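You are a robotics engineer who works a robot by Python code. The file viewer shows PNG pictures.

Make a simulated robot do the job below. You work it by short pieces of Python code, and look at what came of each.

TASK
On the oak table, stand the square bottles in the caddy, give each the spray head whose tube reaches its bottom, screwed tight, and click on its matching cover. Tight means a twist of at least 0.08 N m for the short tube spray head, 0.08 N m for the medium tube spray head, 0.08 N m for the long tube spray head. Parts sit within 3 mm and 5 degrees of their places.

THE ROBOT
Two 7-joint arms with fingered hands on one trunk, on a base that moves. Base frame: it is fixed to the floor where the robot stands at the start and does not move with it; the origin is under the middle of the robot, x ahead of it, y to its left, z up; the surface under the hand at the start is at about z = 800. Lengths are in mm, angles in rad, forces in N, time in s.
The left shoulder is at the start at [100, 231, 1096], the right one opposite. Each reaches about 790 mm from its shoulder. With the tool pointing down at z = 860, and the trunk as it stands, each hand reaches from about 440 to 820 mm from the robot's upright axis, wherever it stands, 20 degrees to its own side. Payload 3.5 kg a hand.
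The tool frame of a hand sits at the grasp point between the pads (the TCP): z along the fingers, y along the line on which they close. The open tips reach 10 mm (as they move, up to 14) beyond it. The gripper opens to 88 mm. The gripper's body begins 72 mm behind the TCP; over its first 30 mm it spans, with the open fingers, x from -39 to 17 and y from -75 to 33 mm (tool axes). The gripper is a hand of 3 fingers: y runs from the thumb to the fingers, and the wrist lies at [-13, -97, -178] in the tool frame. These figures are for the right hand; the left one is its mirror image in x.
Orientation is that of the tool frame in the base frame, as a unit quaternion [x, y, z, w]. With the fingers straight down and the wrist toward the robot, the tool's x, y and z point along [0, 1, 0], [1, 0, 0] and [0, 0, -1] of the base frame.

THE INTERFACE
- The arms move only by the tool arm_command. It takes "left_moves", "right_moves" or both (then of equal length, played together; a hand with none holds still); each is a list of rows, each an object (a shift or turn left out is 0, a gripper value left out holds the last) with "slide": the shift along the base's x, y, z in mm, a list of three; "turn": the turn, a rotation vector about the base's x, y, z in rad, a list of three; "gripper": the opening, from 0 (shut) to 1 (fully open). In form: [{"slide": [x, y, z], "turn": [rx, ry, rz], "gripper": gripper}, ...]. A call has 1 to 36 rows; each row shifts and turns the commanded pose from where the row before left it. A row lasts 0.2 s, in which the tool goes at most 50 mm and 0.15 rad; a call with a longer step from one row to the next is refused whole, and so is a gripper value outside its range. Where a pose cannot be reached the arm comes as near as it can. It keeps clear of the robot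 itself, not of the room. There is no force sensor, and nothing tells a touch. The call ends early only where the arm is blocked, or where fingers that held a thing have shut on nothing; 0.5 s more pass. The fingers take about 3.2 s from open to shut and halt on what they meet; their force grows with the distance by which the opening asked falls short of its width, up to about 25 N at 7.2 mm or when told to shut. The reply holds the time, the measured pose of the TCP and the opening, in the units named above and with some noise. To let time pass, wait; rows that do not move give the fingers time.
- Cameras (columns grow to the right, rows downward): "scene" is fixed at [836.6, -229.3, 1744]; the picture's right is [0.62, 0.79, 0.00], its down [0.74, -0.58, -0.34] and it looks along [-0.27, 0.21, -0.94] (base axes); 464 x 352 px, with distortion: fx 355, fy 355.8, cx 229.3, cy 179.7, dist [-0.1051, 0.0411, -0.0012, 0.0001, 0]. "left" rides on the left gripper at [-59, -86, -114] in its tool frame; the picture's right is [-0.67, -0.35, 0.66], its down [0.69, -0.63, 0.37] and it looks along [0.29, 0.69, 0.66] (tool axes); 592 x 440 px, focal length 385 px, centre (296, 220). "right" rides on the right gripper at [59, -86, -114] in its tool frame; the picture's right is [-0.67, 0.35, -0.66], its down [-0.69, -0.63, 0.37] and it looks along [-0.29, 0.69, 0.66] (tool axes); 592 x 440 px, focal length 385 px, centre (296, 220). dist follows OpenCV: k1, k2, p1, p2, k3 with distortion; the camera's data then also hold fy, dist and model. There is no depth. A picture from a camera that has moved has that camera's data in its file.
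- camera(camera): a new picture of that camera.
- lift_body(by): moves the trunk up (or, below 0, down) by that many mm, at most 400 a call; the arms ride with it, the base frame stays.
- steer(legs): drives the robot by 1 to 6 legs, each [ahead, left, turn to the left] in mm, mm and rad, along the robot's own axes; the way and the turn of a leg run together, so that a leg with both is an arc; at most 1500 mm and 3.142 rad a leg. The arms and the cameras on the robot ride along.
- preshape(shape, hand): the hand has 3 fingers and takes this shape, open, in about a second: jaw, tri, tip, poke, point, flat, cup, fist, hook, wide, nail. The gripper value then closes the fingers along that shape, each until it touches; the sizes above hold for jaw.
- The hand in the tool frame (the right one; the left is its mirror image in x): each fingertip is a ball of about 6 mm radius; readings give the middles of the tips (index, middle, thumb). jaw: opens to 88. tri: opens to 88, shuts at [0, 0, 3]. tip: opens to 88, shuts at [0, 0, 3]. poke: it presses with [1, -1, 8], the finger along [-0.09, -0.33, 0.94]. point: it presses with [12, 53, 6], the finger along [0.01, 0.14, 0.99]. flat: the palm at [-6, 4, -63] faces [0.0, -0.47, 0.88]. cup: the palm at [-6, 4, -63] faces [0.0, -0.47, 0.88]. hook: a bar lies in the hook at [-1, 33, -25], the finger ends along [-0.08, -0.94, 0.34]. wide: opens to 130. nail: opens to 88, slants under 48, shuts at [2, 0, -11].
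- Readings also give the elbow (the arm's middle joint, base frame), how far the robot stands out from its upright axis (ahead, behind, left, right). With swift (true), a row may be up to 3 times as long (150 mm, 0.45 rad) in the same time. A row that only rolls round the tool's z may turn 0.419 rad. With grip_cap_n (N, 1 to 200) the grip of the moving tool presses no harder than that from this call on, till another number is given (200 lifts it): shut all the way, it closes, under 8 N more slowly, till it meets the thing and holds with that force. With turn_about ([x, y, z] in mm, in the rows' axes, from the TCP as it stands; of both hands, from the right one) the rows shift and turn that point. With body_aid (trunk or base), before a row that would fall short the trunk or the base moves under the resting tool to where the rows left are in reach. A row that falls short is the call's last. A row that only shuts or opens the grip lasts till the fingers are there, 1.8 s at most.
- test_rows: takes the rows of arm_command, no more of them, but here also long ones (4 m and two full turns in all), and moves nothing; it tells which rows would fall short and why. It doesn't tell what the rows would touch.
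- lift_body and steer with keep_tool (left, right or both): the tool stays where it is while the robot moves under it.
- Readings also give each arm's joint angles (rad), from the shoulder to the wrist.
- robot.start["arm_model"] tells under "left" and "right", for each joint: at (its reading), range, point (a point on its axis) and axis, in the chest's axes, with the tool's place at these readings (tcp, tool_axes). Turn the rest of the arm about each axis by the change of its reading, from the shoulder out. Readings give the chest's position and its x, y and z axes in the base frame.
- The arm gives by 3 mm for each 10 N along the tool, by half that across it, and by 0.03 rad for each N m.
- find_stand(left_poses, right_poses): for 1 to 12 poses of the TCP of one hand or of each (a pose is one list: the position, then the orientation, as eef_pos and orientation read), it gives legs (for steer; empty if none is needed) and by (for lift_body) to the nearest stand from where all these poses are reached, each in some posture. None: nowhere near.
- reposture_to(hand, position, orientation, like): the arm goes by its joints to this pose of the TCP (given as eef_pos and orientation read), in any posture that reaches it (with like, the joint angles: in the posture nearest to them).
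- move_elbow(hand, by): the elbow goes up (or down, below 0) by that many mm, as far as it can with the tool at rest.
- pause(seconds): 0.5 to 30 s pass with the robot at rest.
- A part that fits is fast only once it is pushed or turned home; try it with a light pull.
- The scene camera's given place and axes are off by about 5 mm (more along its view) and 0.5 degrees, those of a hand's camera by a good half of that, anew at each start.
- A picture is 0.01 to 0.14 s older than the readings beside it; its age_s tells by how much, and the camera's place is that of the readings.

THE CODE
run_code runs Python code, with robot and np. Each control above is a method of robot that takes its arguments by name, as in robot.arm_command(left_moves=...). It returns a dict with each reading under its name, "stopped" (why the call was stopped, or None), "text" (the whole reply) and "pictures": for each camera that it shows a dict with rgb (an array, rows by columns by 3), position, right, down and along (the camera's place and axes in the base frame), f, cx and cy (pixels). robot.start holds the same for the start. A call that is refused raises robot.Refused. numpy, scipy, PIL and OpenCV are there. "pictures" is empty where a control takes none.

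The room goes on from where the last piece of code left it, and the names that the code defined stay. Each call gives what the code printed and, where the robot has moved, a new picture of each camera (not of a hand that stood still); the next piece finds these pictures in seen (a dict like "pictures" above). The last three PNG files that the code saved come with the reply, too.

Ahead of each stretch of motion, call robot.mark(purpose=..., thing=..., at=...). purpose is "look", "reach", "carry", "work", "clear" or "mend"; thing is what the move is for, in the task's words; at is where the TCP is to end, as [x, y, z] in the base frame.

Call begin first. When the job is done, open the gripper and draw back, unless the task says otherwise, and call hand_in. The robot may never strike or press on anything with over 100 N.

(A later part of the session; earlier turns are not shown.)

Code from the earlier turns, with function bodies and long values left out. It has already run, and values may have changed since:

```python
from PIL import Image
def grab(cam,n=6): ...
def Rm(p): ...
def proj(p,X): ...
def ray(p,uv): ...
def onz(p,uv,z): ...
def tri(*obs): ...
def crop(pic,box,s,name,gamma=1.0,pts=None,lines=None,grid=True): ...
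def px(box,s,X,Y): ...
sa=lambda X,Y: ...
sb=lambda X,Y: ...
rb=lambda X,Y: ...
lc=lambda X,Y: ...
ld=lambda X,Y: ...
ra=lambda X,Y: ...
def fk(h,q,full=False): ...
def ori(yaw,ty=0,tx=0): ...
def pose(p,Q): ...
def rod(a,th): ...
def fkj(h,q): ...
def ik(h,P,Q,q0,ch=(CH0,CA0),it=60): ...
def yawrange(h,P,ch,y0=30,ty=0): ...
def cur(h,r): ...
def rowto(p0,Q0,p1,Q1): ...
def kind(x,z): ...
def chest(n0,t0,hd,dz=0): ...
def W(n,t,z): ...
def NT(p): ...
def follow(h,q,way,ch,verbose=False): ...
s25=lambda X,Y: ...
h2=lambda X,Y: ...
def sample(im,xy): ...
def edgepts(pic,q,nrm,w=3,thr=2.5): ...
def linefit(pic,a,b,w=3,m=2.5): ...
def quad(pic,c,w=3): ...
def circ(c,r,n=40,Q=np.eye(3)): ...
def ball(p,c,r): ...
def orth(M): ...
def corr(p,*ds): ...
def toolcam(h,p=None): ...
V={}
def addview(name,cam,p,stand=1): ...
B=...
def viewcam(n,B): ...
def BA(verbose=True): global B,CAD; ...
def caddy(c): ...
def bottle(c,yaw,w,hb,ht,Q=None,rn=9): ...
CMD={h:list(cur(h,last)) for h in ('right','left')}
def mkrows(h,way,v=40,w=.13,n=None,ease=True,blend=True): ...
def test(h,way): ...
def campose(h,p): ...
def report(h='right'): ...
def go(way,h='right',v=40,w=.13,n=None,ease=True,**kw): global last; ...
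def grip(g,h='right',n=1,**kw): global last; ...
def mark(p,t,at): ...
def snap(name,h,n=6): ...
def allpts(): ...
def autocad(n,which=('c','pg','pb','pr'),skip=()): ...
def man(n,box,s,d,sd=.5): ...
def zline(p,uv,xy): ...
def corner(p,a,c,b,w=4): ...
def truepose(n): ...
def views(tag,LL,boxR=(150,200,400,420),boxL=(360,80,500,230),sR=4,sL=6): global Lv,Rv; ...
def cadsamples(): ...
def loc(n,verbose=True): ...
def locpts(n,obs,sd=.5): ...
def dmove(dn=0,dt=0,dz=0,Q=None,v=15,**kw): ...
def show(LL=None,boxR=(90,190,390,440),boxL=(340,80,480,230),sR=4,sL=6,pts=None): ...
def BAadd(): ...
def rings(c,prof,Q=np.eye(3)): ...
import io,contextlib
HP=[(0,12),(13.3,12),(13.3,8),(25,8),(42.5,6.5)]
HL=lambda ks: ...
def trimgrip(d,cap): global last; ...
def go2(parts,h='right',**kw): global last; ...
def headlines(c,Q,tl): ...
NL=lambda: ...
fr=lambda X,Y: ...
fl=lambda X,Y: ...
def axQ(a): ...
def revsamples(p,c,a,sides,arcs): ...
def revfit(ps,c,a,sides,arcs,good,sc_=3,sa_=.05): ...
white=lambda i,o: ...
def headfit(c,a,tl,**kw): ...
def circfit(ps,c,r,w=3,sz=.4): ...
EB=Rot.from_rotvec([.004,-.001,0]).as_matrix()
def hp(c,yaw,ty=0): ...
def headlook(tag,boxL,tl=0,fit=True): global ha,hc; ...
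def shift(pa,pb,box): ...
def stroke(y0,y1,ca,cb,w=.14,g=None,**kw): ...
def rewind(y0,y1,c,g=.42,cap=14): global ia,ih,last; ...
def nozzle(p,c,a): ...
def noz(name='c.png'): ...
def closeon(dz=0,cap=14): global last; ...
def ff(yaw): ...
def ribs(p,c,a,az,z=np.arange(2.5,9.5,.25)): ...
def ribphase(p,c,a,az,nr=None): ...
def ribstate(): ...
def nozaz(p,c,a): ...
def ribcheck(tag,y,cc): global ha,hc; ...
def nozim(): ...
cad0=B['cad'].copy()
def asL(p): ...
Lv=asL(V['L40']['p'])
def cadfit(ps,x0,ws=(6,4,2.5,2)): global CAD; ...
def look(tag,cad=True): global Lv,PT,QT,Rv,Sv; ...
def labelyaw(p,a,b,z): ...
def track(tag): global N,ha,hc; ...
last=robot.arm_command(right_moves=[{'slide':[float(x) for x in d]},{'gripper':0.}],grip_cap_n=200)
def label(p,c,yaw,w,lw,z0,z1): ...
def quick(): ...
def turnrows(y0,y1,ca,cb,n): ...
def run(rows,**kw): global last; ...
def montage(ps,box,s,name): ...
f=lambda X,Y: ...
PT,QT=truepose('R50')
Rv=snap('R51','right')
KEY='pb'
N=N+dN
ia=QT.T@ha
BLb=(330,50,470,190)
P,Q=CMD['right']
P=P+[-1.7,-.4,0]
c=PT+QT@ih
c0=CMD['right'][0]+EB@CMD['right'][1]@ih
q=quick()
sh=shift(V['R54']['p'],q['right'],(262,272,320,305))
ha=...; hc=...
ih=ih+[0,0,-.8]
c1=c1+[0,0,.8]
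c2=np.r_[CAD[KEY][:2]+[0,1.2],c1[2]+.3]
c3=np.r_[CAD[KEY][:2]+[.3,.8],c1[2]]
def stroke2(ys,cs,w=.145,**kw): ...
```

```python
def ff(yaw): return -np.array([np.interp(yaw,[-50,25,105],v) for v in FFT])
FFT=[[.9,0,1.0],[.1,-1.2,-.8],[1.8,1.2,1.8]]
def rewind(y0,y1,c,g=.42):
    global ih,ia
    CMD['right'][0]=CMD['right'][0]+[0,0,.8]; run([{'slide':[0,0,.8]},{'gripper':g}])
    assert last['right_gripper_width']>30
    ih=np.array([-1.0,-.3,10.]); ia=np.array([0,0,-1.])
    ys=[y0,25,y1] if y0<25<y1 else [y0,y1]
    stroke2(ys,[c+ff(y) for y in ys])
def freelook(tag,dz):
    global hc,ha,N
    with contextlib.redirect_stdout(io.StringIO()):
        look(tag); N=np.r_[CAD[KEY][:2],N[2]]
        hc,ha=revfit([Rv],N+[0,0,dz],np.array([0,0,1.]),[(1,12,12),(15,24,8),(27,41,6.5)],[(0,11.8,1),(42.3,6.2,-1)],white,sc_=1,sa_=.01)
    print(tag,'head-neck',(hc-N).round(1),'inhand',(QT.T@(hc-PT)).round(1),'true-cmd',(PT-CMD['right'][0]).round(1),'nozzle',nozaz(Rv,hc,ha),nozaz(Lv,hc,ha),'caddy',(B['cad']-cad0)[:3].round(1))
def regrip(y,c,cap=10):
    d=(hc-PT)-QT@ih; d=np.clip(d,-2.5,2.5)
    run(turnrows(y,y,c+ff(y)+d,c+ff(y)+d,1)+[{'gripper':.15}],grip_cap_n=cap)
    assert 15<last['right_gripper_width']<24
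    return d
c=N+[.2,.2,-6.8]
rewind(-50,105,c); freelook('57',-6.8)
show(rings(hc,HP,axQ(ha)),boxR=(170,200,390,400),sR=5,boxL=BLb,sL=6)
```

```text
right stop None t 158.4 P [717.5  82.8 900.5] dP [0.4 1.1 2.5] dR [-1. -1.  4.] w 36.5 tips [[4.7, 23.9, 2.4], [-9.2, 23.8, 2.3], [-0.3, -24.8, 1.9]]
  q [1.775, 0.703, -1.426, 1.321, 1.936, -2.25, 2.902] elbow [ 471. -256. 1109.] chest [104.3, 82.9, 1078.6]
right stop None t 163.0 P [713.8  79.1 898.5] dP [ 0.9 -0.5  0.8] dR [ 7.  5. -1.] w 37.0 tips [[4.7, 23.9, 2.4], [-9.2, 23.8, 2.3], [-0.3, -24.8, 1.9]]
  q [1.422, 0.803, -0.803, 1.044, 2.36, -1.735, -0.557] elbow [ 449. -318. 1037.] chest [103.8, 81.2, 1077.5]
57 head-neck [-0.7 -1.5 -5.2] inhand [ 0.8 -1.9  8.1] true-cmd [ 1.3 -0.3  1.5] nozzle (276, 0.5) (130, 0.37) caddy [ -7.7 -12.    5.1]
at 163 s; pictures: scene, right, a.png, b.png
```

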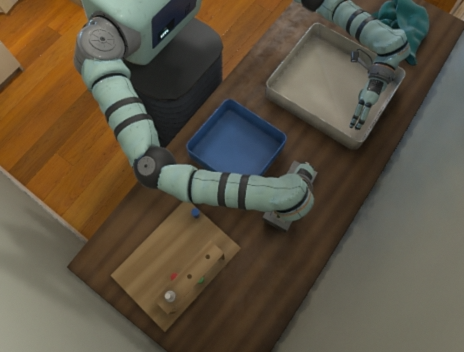

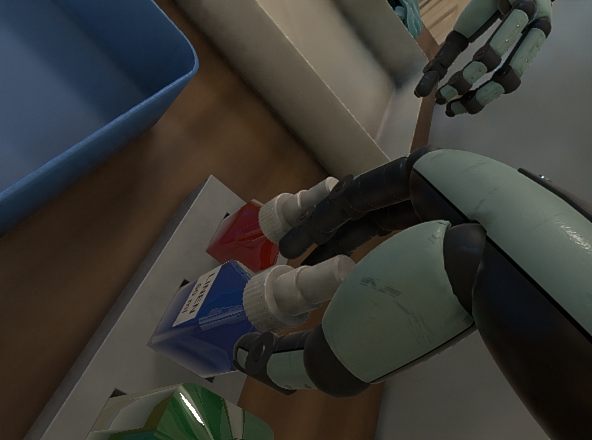

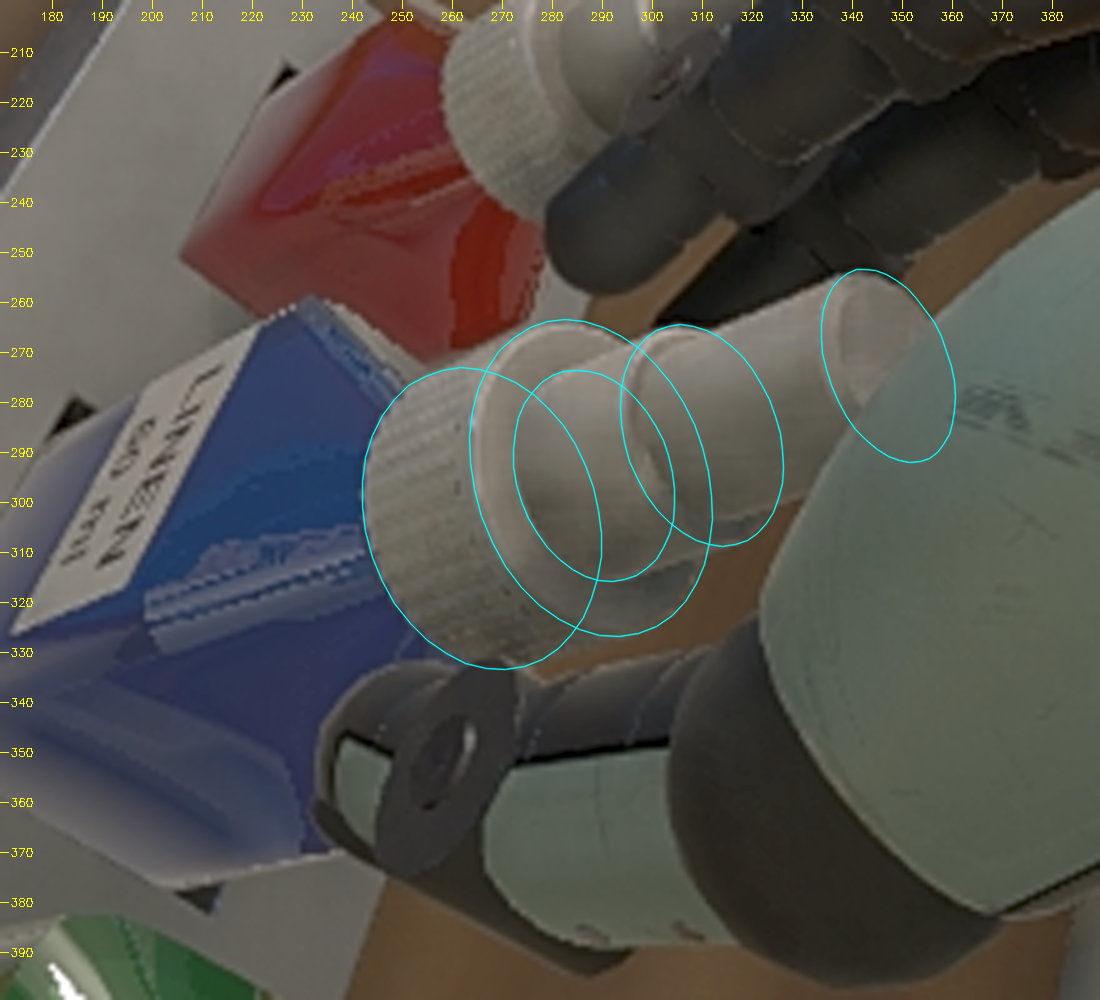

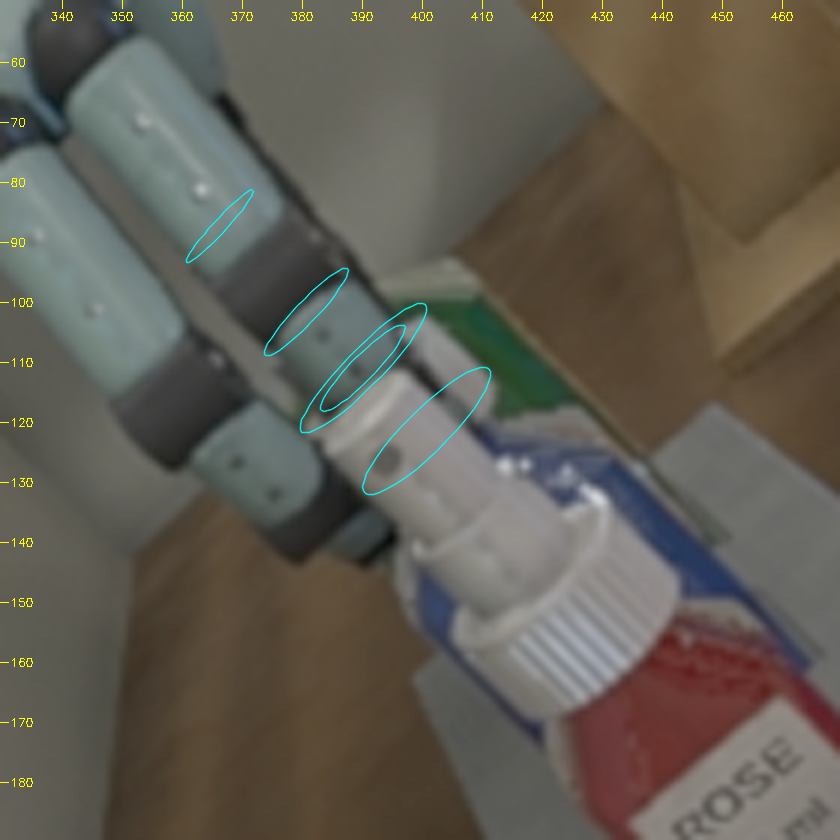

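```python
def alongray(z):
    global hc
    d=hc-Rv['position']; hc=Rv['position']+d*(z-Rv['position'][2])/d[2]; print('  at set height: head-neck',(hc-N).round(1),'inhand',(QT.T@(hc-PT)).round(1))
def regrip(y,c,cap=10):
    d=np.clip((hc-PT)-QT@ih,-2,2)*.7
    run(turnrows(y,y,c+ff(y)+d,c+ff(y)+d,1)+[{'gripper':.15}],grip_cap_n=cap)
    assert 15<last['right_gripper_width']<24
    return d
def fullstroke(c,d,y0=105,y1=-45):
    adv=lambda y:np.array([0,0,-(y0-y)/120-.7])
    stroke2([y0,25,y1],[c+ff(y0)+d,c+ff(25)+adv(25)+d*[.4,.4,1],c+ff(y1)+adv(y1)+d*[0,0,1]])
    assert last['right_gripper_width']>13
alongray(N[2]-6.8); c=N+[0,0,-6.8]
d=regrip(105,c); fullstroke(c,d); track('58'); im58=nozim(); R58=Rv
c=N+[0,0,-8.0]
rewind(-45,105,c); freelook('59',-8); alongray(N[2]-8)
montage([R58,Rv],(170,220,390,400),3,'a.png'); Image.fromarray(np.vstack([im58,nozim()])).save('c.png')
```

```text
at set height: head-neck [-0.2 -0.2 -6.8] inhand [ 0.  -0.8  9.7]
right stop None t 164.4 P [713.2  80.  898.5] dP [1.2 1.  0.6] dR [ 6. -1.  1.] w 20.2 tips [[5.0, 14.5, 3.1], [-10.7, 14.2, 2.7], [0.5, -15.3, 1.8]]
  q [1.422, 0.806, -0.803, 1.051, 2.358, -1.735, -0.555] elbow [ 444. -317. 1038.] chest [103.8, 81.1, 1077.4]
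right stop None t 168.8 P [715.7  80.  897.6] dP [1.  0.8 1.6] dR [ 0. -3.  0.] w 18.7 tips [[4.1, 15.4, 2.8], [-10.0, 12.2, 3.9], [0.5, -15.3, 1.8]]
  q [1.759, 0.737, -1.417, 1.388, 1.878, -2.206, 2.826] elbow [ 469. -269. 1110.] chest [103.5, 81.4, 1078.0]
58 nozzle [(132, 0.64), (116, 0.72)] head-neck [ 0.7  1.1 -5.8] [ 0.5 -0.4] inhand [ 0.4 -0.2  8.7] true-cmd [0.7 0.2 3.2] caddy [ -7.5 -12.1   5.2]
right stop None t 170.4 P [716.2  79.8 899.2] dP [1.5 0.6 2.4] dR [-0. -1.  3.] w 35.9 tips [[4.6, 23.5, 2.7], [-9.7, 23.6, 2.8], [-0.3, -25.4, 2.4]]
  q [1.759, 0.738, -1.415, 1.386, 1.878, -2.206, 2.82] elbow [ 468. -266. 1109.] chest [103.4, 81.4, 1078.0]
right stop None t 174.7 P [714.1  80.5 897.2] dP [1.3 1.  0.7] dR [9. 8. 7.] w 36.3 tips [[4.6, 23.5, 2.7], [-9.7, 23.6, 2.8], [-0.3, -25.4, 2.4]]
  q [1.428, 0.801, -0.817, 1.035, 2.372, -1.735, -0.569] elbow [ 443. -316. 1041.] chest [103.6, 81.1, 1078.0]
59 head-neck [-1.1 -0.3 -7.7] inhand [ 0.6 -2.7  8.3] true-cmd [0.7 1.7 0.4] nozzle (270, 0.54) (172, 0.32) caddy [ -7.7 -12.    5.1]
  at set height: head-neck [-1. -0. -8.] inhand [ 0.4 -2.5  8.6]
at 175 s; pictures: scene, a.png, c.png
```

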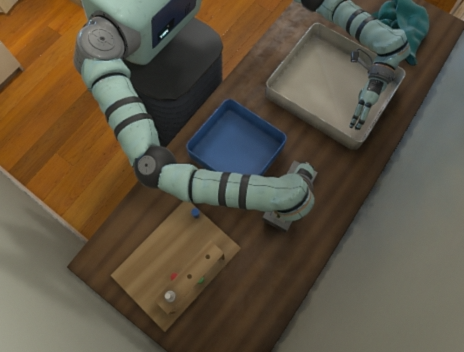

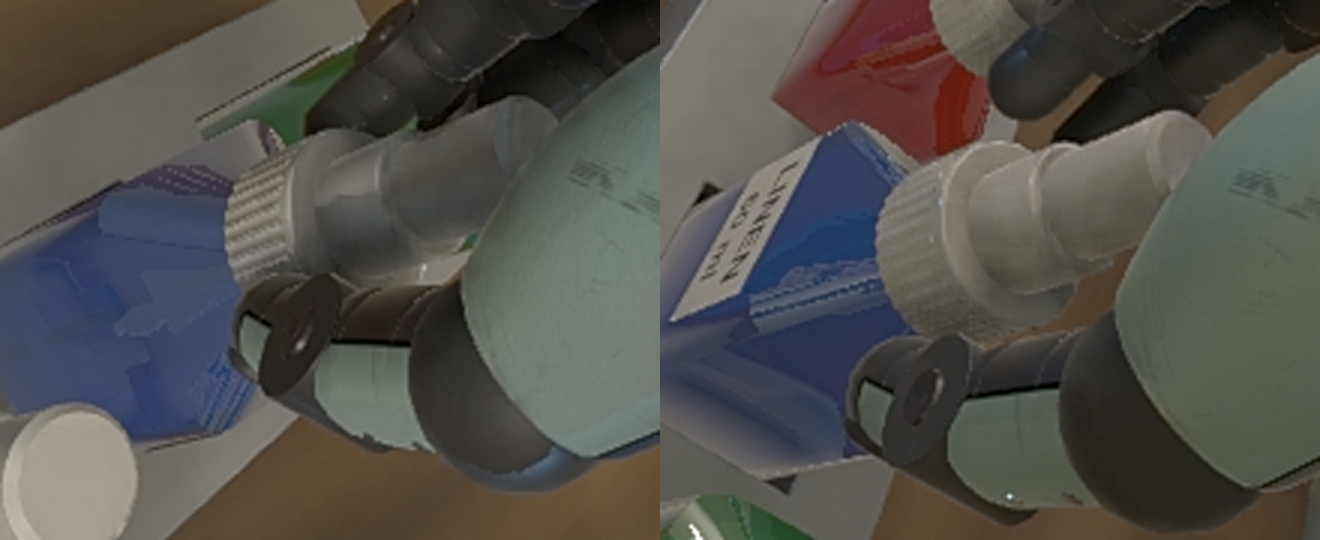

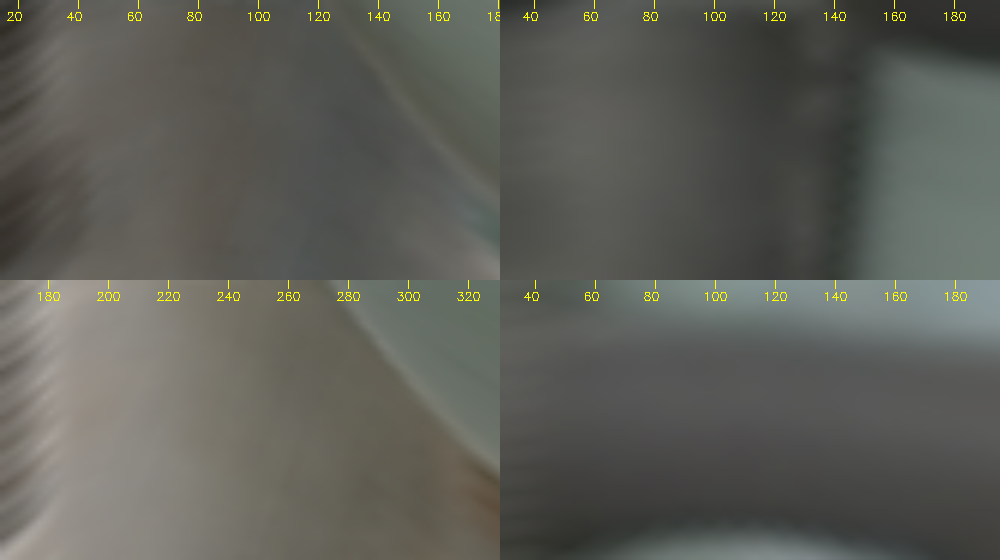

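```python
FFT=[[.8,0,1.0],[.1,-1.2,0],[3.0,1.2,1.2]]
d=regrip(105,c); fullstroke(c,d*[1,1,0]); track('60'); im58=nozim(); R58=Rv
c=N+[0,0,-9.2]
rewind(-45,100,c); freelook('61',-9.2); alongray(N[2]-9.2)
montage([R58,Rv],(170,220,390,400),3,'a.png'); Image.fromarray(np.vstack([im58,nozim()])).save('c.png')
```

```text
right stop None t 176.5 P [714.5  78.9 899.9] dP [2.2 1.6 1.8] dR [5. 7. 3.] w 16.6 tips [[5.4, 14.4, 3.2], [-10.8, 14.1, 3.1], [0.1, -16.4, 1.9]]
  q [1.428, 0.808, -0.815, 1.038, 2.377, -1.738, -0.564] elbow [ 444. -316. 1039.] chest [103.6, 81.1, 1078.0]
right stop None t 180.9 P [716.   79.5 898.9] dP [0.9 0.4 5.4] dR [ -1. -10.  -6.] w 17.5 tips [[5.4, 14.4, 3.2], [-10.3, 12.3, 2.4], [0.1, -16.4, 1.9]]
  q [1.765, 0.738, -1.426, 1.388, 1.874, -2.201, 2.831] elbow [ 469. -268. 1108.] chest [103.9, 82.1, 1078.7]
60 nozzle [(118, 0.71), (108, 0.65)] head-neck [ 0.4  1.6 -7.6] [ 0.4 -0. ] inhand [ 0.1 -1.3  9.8] true-cmd [ 1. -0.  5.] caddy [ -7.6 -12.3   5.1]
right stop None t 182.3 P [715.8  80.  895.3] dP [0.7 0.9 1. ] dR [ 0. -3. -1.] w 36.4 tips [[5.0, 23.2, 2.9], [-10.1, 24.2, 2.9], [0.7, -25.8, 2.3]]
  q [1.765, 0.737, -1.426, 1.386, 1.876, -2.197, 2.826] elbow [ 469. -268. 1108.] chest [104.3, 81.6, 1078.4]
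right stop None t 186.7 P [714.2  78.4 896.7] dP [ 1.4 -0.3  0.8] dR [4. 3. 4.] w 36.4 tips [[5.0, 23.2, 2.9], [-10.1, 24.4, 3.4], [0.7, -25.8, 2.3]]
  q [1.415, 0.84, -0.841, 1.096, 2.327, -1.639, -0.513] elbow [ 441. -325. 1040.] chest [103.9, 81.3, 1080.0]
61 head-neck [-0.5 -1.8 -7.9] inhand [ 1.3 -0.3  9.7] true-cmd [ 2.5 -1.1  2.2] nozzle (293, 0.61) (126, 0.42) caddy [ -7.8 -11.9   5.1]
  at set height: head-neck [-0.  -0.8 -9.2] inhand [ 0.7  0.6 11. ]
at 187 s; pictures: scene, right, a.png, c.png
```

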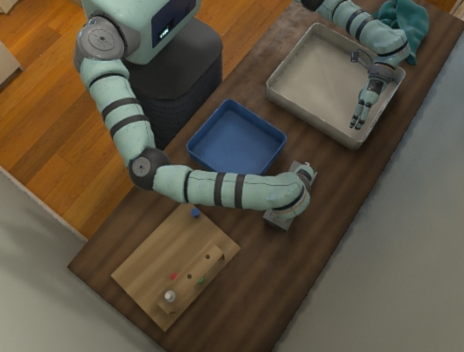

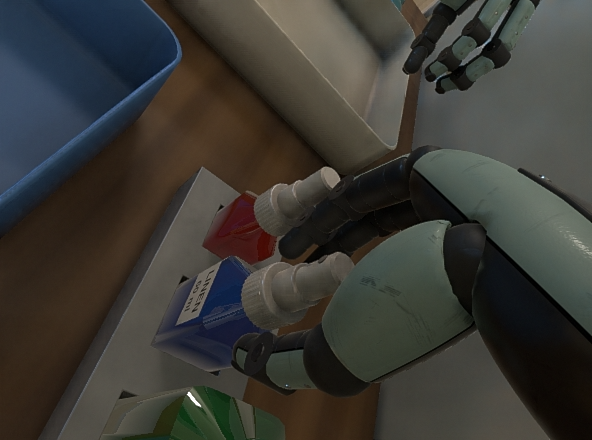

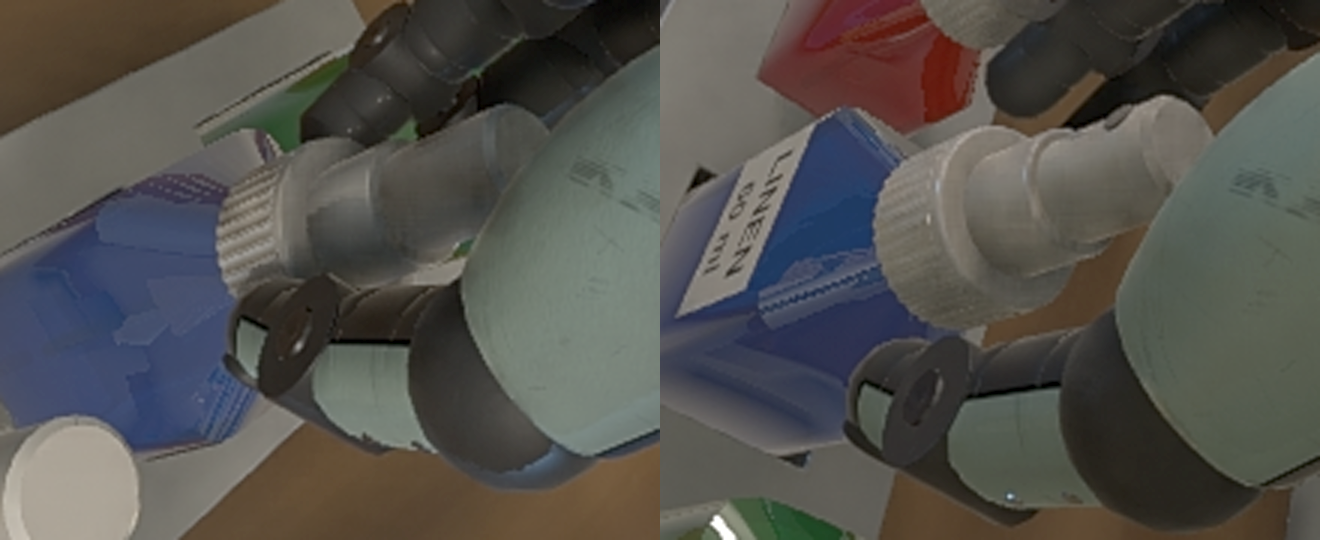

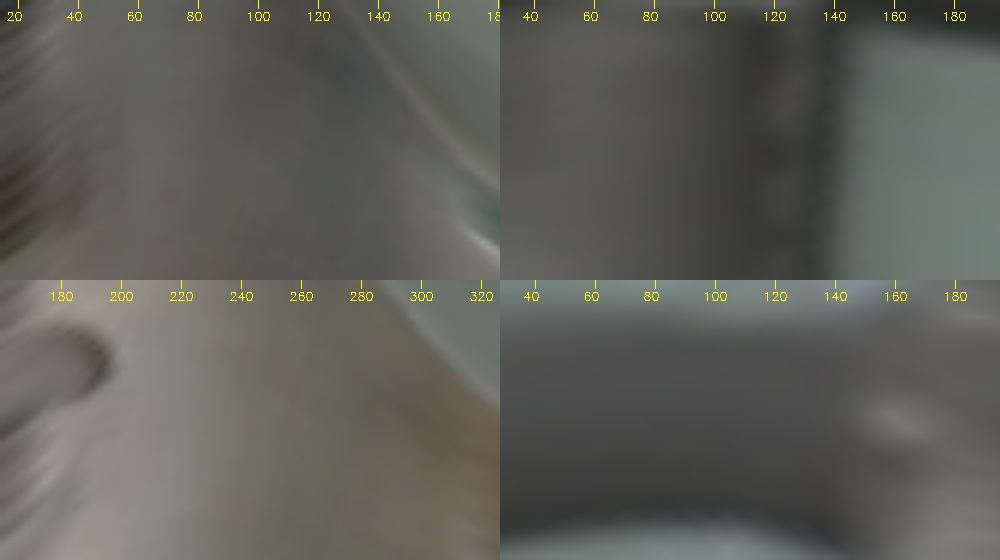

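```python
FFT=[[.8,0,1.0],[.1,-1.2,0],[1.2,1.2,1.2]]
c=N+[0,0,-8.8]
d=regrip(100,c,15); cb=c+ff(12)+[0,0,-1.2]+d*[.2,.2,1]
stroke2([100,12],[c+ff(100)+d,cb]); track('62'); noz()
show(rings(hc,HP,axQ(ha)),boxR=(170,200,390,400),sR=5,boxL=BLb,sL=6)
```

```text
right stop None t 188.4 P [714.6  79.3 896.7] dP [ 3.2 -0.1  1.1] dR [6. 3. 2.] w 17.2 tips [[6.2, 15.4, 3.6], [-10.4, 13.0, 2.5], [0.4, -14.2, 2.0]]
  q [1.415, 0.84, -0.843, 1.101, 2.325, -1.637, -0.508] elbow [ 441. -325. 1040.] chest [103.9, 81.2, 1080.0]
right stop None t 191.5 P [715.4  80.5 895.9] dP [ 1.1 -0.4  1.5] dR [ 9. -5. -4.] w 17.2 tips [[6.7, 14.3, 4.0], [-9.5, 13.0, 3.4], [-2.2, -15.1, 1.9]]
  q [1.539, 1.002, -1.19, 1.688, 1.403, -1.504, 1.618] elbow [ 427. -354. 1081.] chest [103.4, 82.1, 1078.5]
62 nozzle [(103, 0.67), (98, 0.87)] head-neck [ 0.4  1.6 -8.8] [3.4 0. ] inhand [ 0.6 -0.4 10.2] true-cmd [ 1.5 -1.   3.3] caddy [ -7.4 -11.9   5.1]
at 191 s; pictures: scene, right, c.png, a.png, b.png
```

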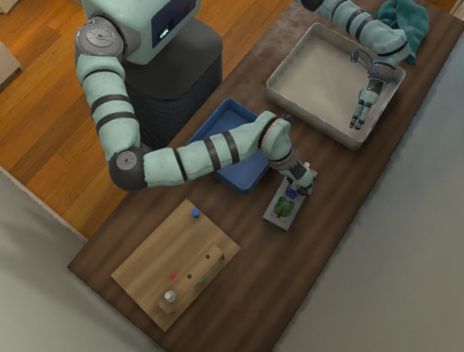

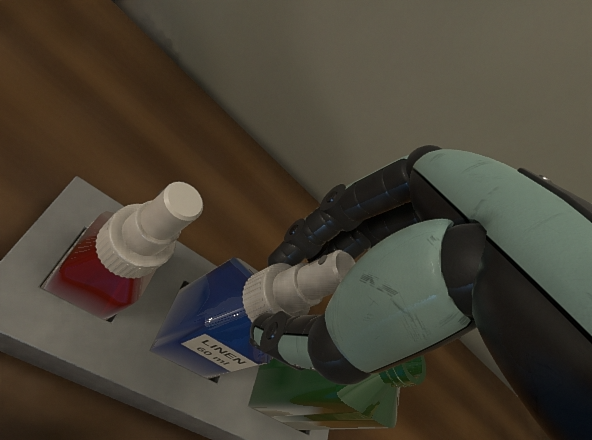

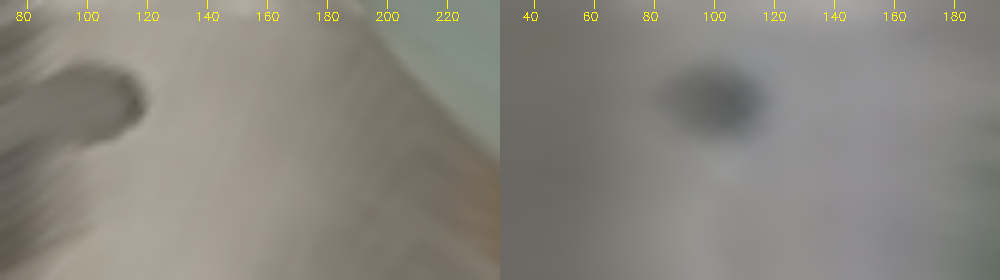

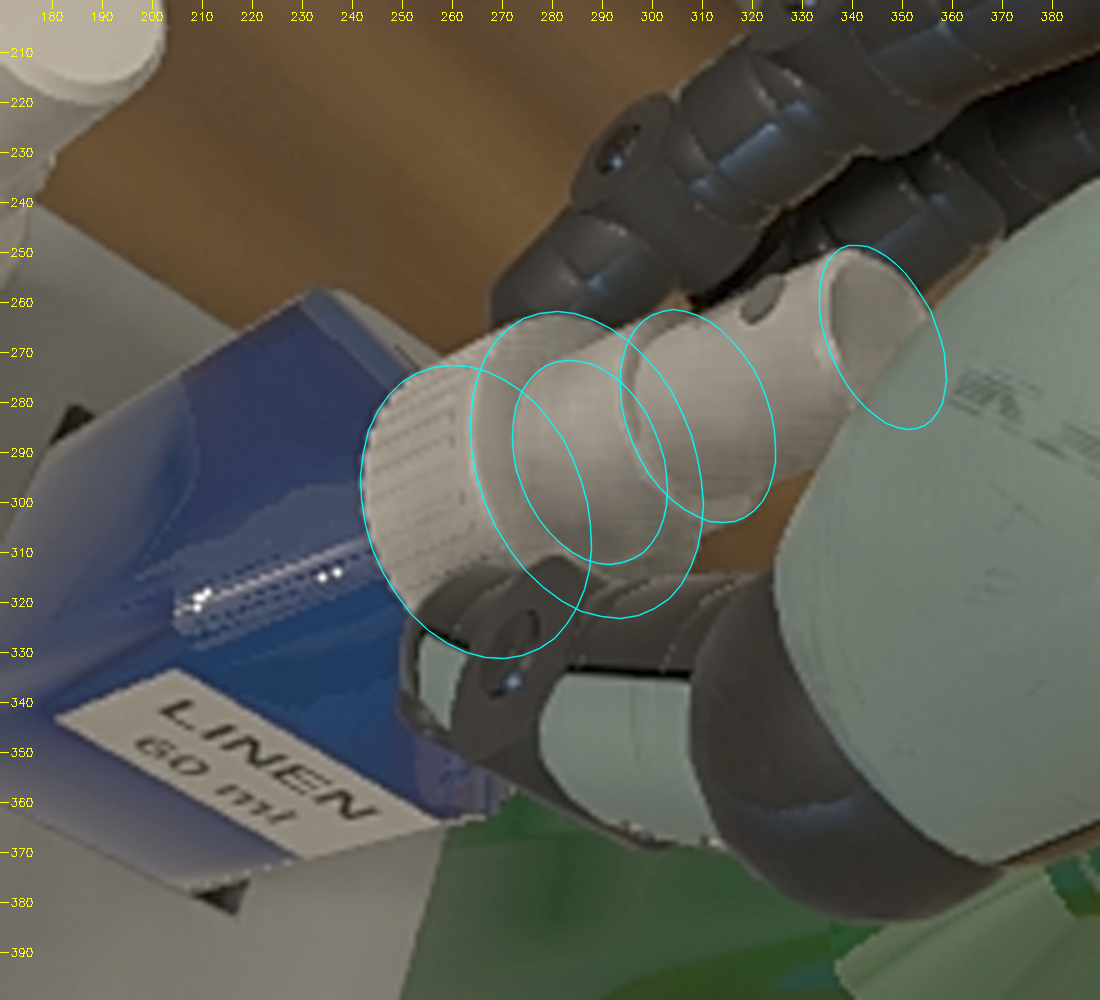

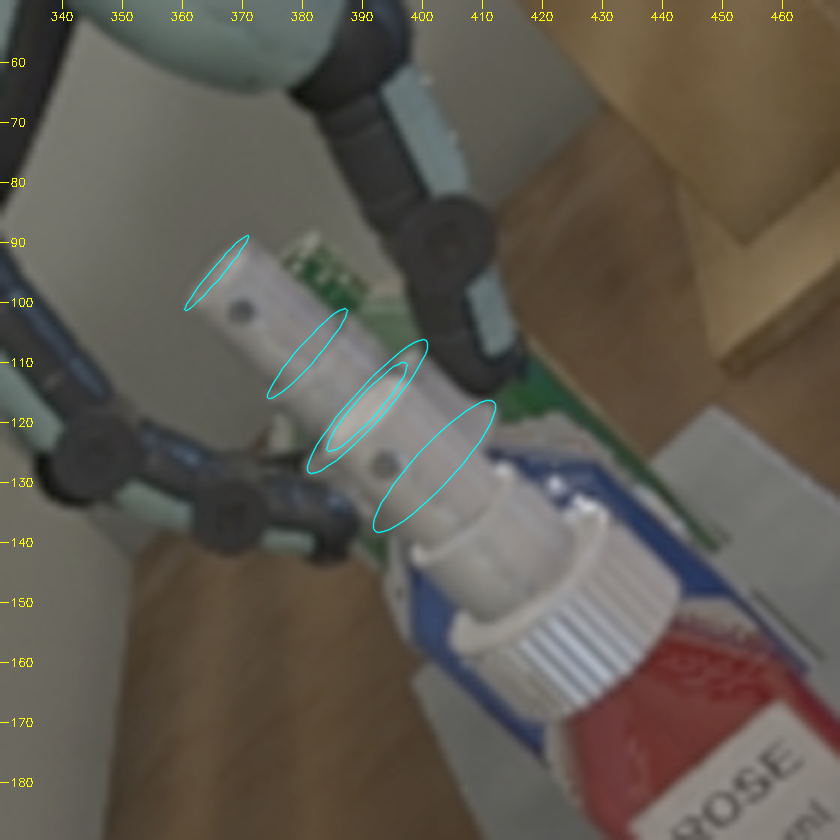

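```python
def quicknoz(q,c,a):
    L=dict(Lv); L['rgb']=q['left']['rgb']; R_=corr(q['right'],B['right'])
    with contextlib.redirect_stdout(io.StringIO()):
        c,a=revfit([L],c,a,[(15,24,8),(27,41,6.5)],[(42.3,6.2,-1)],white,sc_=1,sa_=.01)
    return nozaz(L,c,a)
def finaltwist(y,cb,n0,tag):
    qs=[]
    for k in range(3):
        run(turnrows(y,y-18,cb,cb,3)); y-=18; q=quick(); qs.append(q); n1,s=quicknoz(q,hc,ha); print('nozzle',n0,'->',n1,s)
        if s<.65 or n0-n1<8 or last['right_gripper_width']<14.5: break
        n0=n1
    run(turnrows(y,y+11,cb,cb,2)+[{'gripper':.45}])
    return qs,y+11
qs,y=finaltwist(12,cb,98,'63')
look('63'); N=np.r_[CAD[KEY][:2],896.3]; hc,ha=headfit(N+[0,0,-10],np.array([0,0,1.]),0,sc_=1.5,sa_=.015); print(hc-N,QT.T@(hc-PT),nozaz(Lv,hc,ha),nozaz(Rv,hc,ha))
montage([V['R62']['p']]+[q['right'] for q in qs],(225,235,375,385),3.5,'c.png')
show(rings(hc,HP,axQ(ha)),boxR=(140,200,390,420),sR=4,boxL=BLb,sL=6)
```

```text
right stop None t 192.5 P [714.9  80.2 895.6] dP [ 0.3 -0.7  1.2] dR [ 3.  0. -0.] w 17.2 tips [[4.8, 13.2, 3.1], [-9.5, 13.0, 3.4], [-0.8, -15.4, 2.0]]
  q [1.607, 0.93, -1.26, 1.648, 1.477, -1.752, 2.028] elbow [ 447. -330. 1087.] chest [103.4, 82.6, 1078.5]
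nozzle 98 -> 86 0.83
right stop None t 193.5 P [716.7  81.3 896.6] dP [1.8 0.6 2.2] dR [0. 1. 3.] w 16.9 tips [[4.5, 12.7, 2.5], [-10.2, 13.8, 3.5], [1.1, -15.4, 1.1]]
  q [1.684, 0.841, -1.339, 1.546, 1.63, -1.972, 2.405] elbow [ 458. -303. 1099.] chest [103.0, 82.3, 1080.0]
nozzle 86 -> 94 0.72
right stop None t 195.3 P [716.9  81.2 896.1] dP [2.2 0.4 1.7] dR [3. 1. 2.] w 39.1 tips [[6.5, 24.6, 3.4], [-9.3, 26.2, 2.4], [0.5, -25.9, 1.7]]
  q [1.634, 0.894, -1.286, 1.611, 1.524, -1.845, 2.18] elbow [ 452. -323. 1092.] chest [103.8, 82.4, 1078.9]
left drift (array([0.34, 0.01]), 0.961)
cadfit [ 0.05 -0.08  0.01] [247, 209] 0.17
caddy moved in all [ -7.4 -12.    5.1]
loc R63 110 med 0.1 [-0.1 -0.8 -1.8  0.1  0.7 -0.9]
true [716.146  82.803 896.335] true-cmd [1.4   2.002 1.954] [ 0. -1.  0.]
revfit [73, 63] med 0.25 c [714.18  80.66 884.91] tilt deg [-0.14 -0.52]
[ -0.83    1.907 -11.385] [-2.49  -1.443 11.428] (82, 0.87) (84, 0.86)
at 195 s; pictures: scene, right, c.png, a.png, b.png
```

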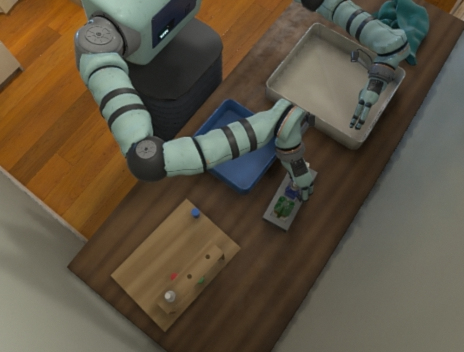

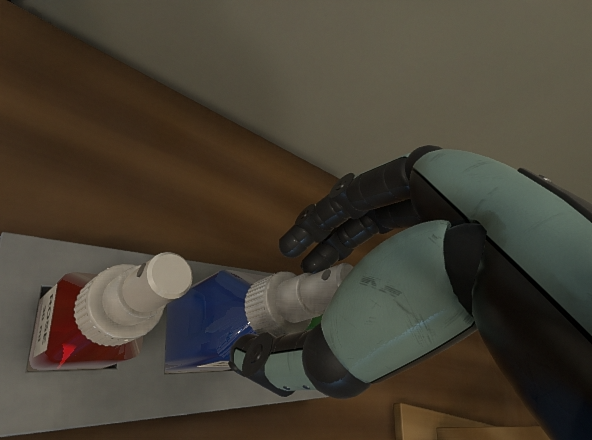

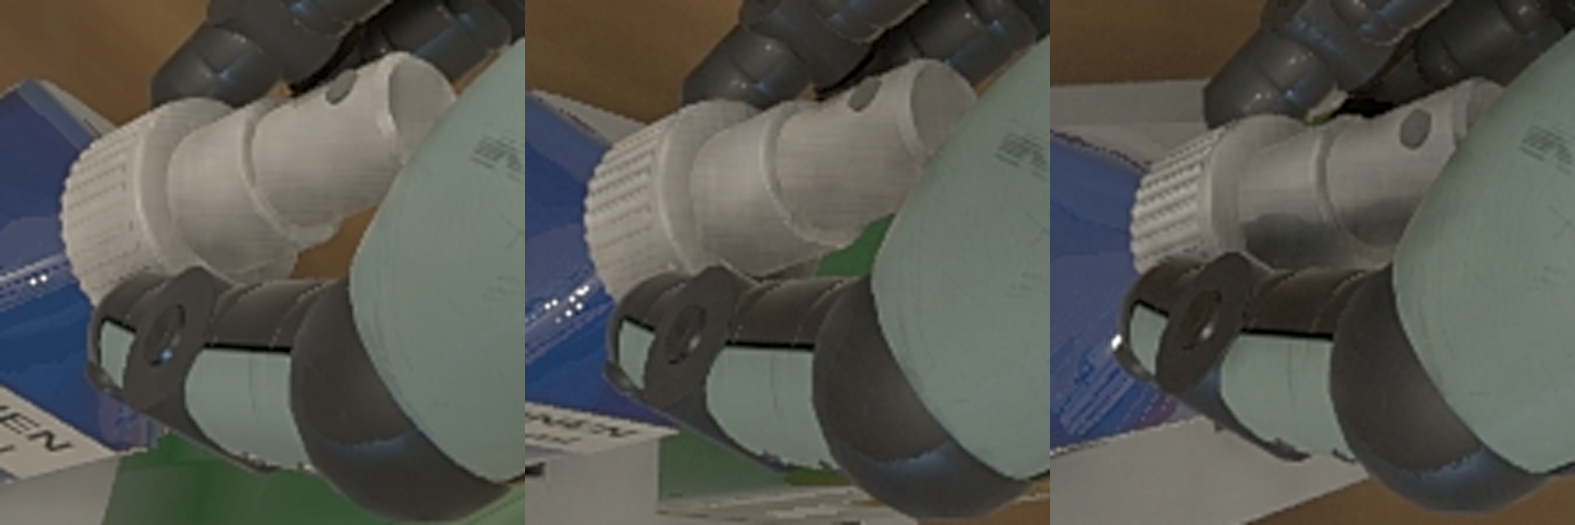

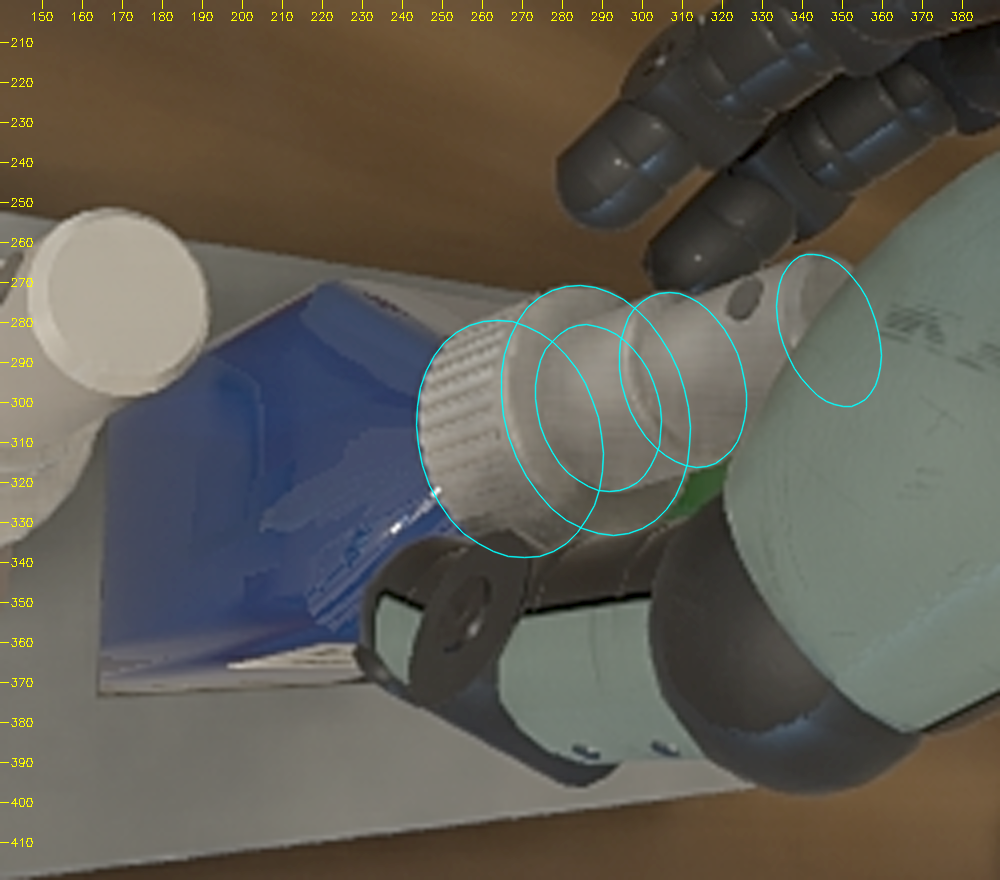

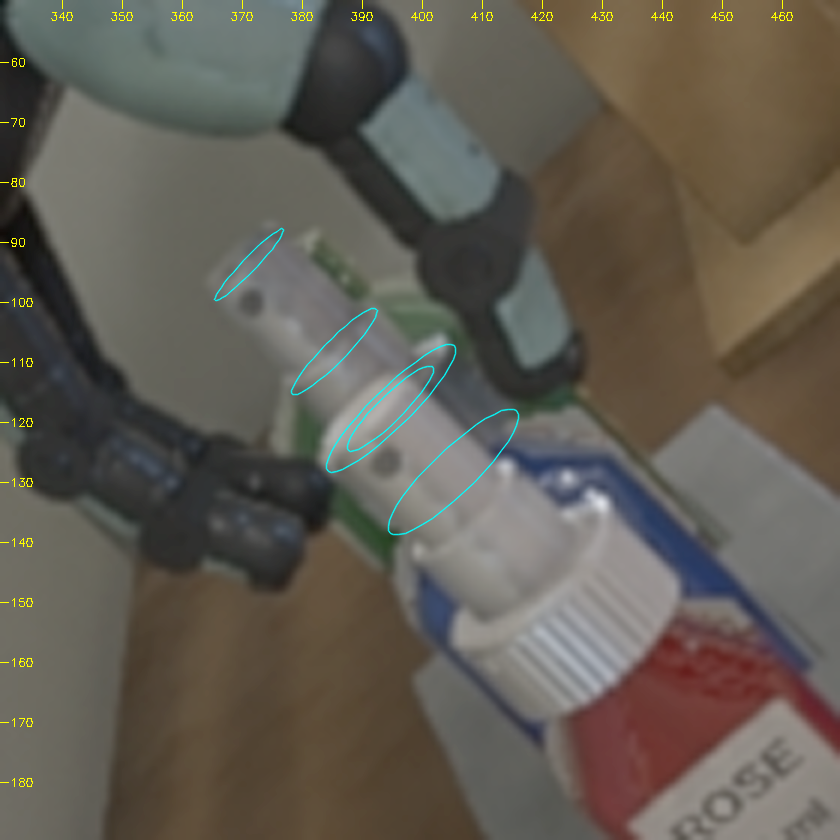

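```python
track('64')
LL=bottle([*CAD['pb'][:2],808.3],B['cad'][2],34,65,88)
show(LL=None,boxR=(60,150,420,440),boxL=(300,30,520,330),sR=3,sL=3)
crop(Sv,(200,150,330,260),7,'c.png',.7)
print(last['right_gripper_width'])
```

```text
64 nozzle [(84, 0.87), (84, 0.86)] head-neck [ -1.1   2.2 -11.1] [ 0.7 -1.5] inhand [-2.2 -1.7 11.1] true-cmd [1.4 2.  2. ] caddy [ -7.4 -12.    5.1]
39.1
at 195 s; pictures: a.png, b.png, c.png
```

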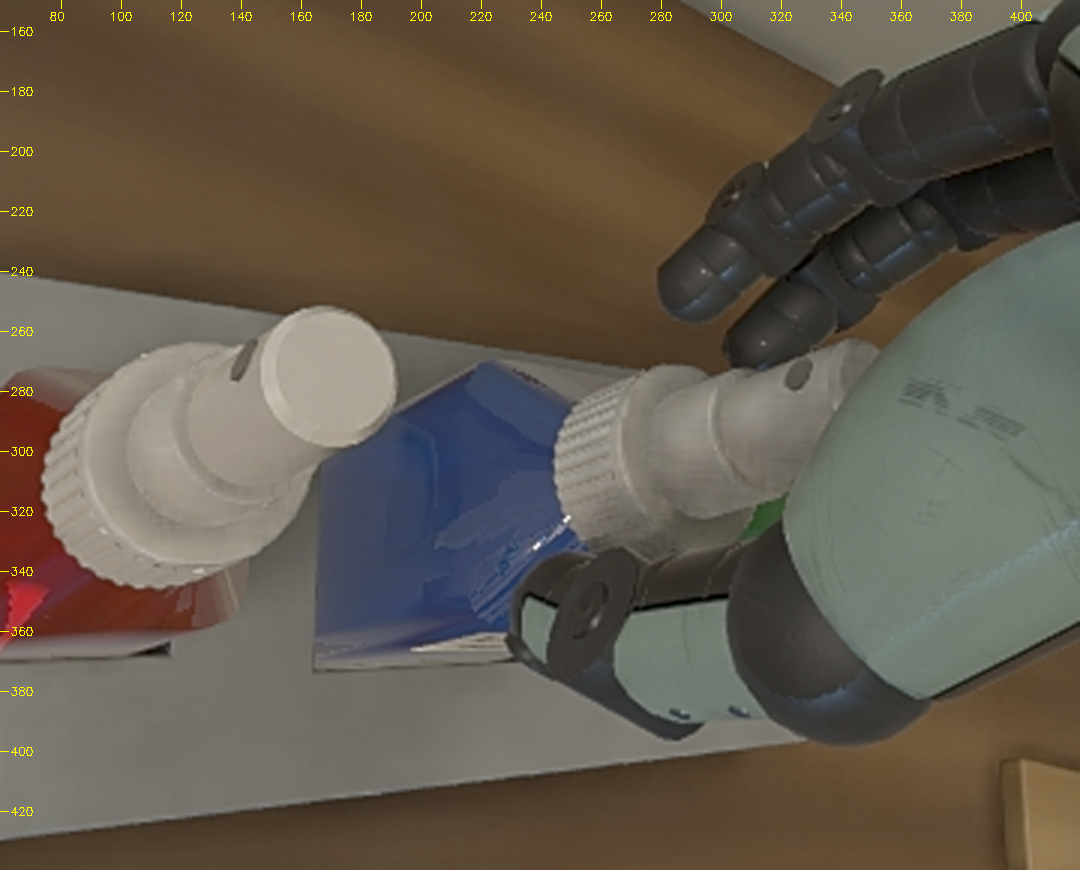

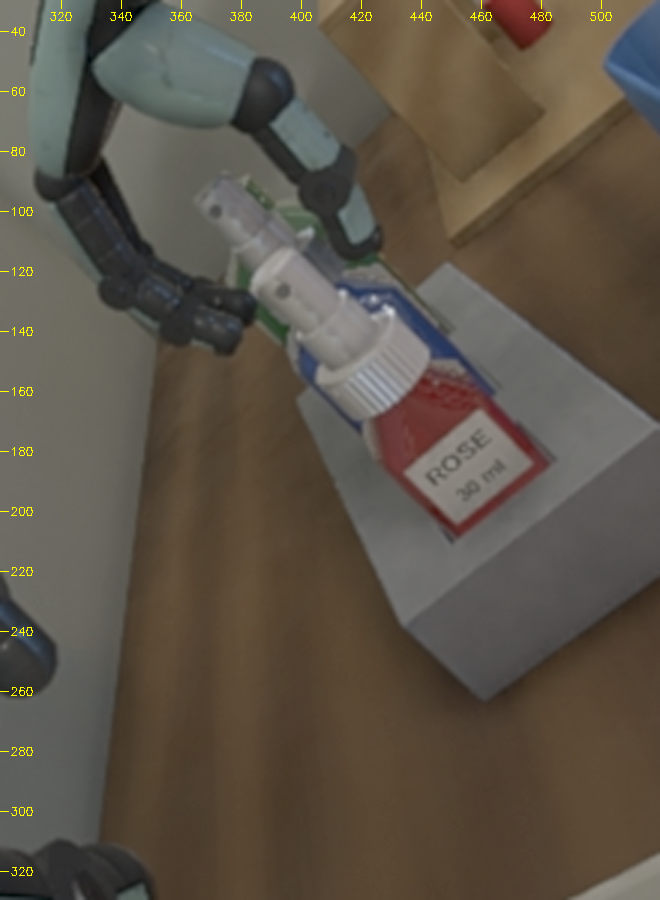

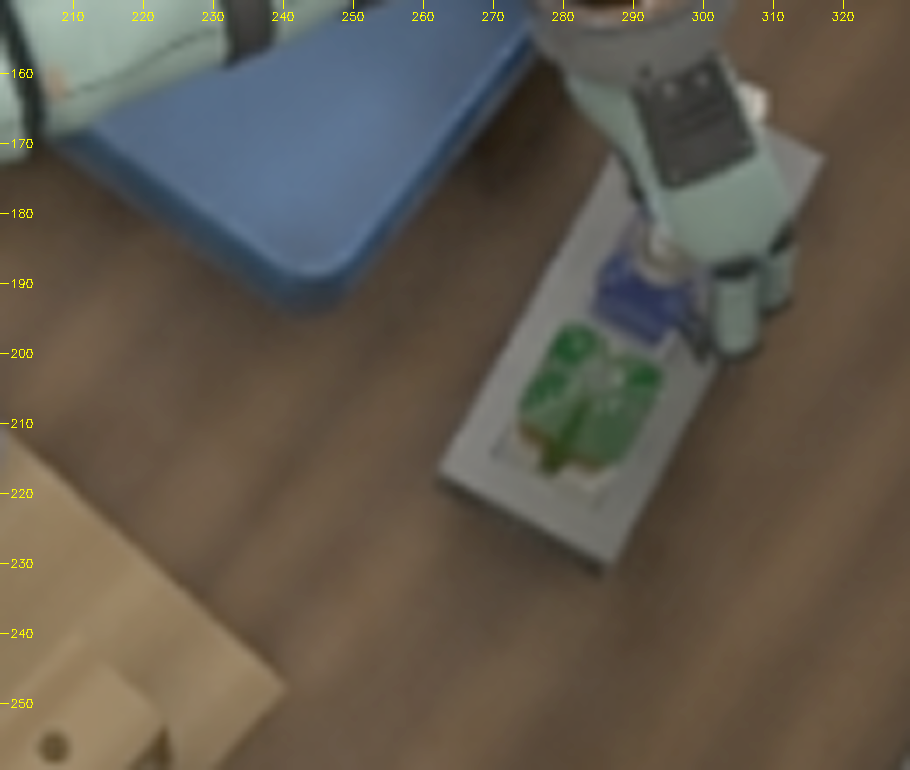

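```python
LL=bottle([*CAD['pb'][:2],808.3],B['cad'][2],34,62,88)
crop(Rv,(150,330,270,390),10,'a.png',.7)
crop(Rv,(150,250,290,390),8,'b.png',.7,lines=LL+[np.array([CAD[k] for k in ['pb_fr','pb_nr','pb_nl','pb_fl','pb_fr']])])
print(Rv['position'], NT(Rv['position']))
```

```text
[ 647.581  160.072 1007.674] [ 666.526  -26.953 1007.674]
at 195 s; pictures: a.png, b.png
```

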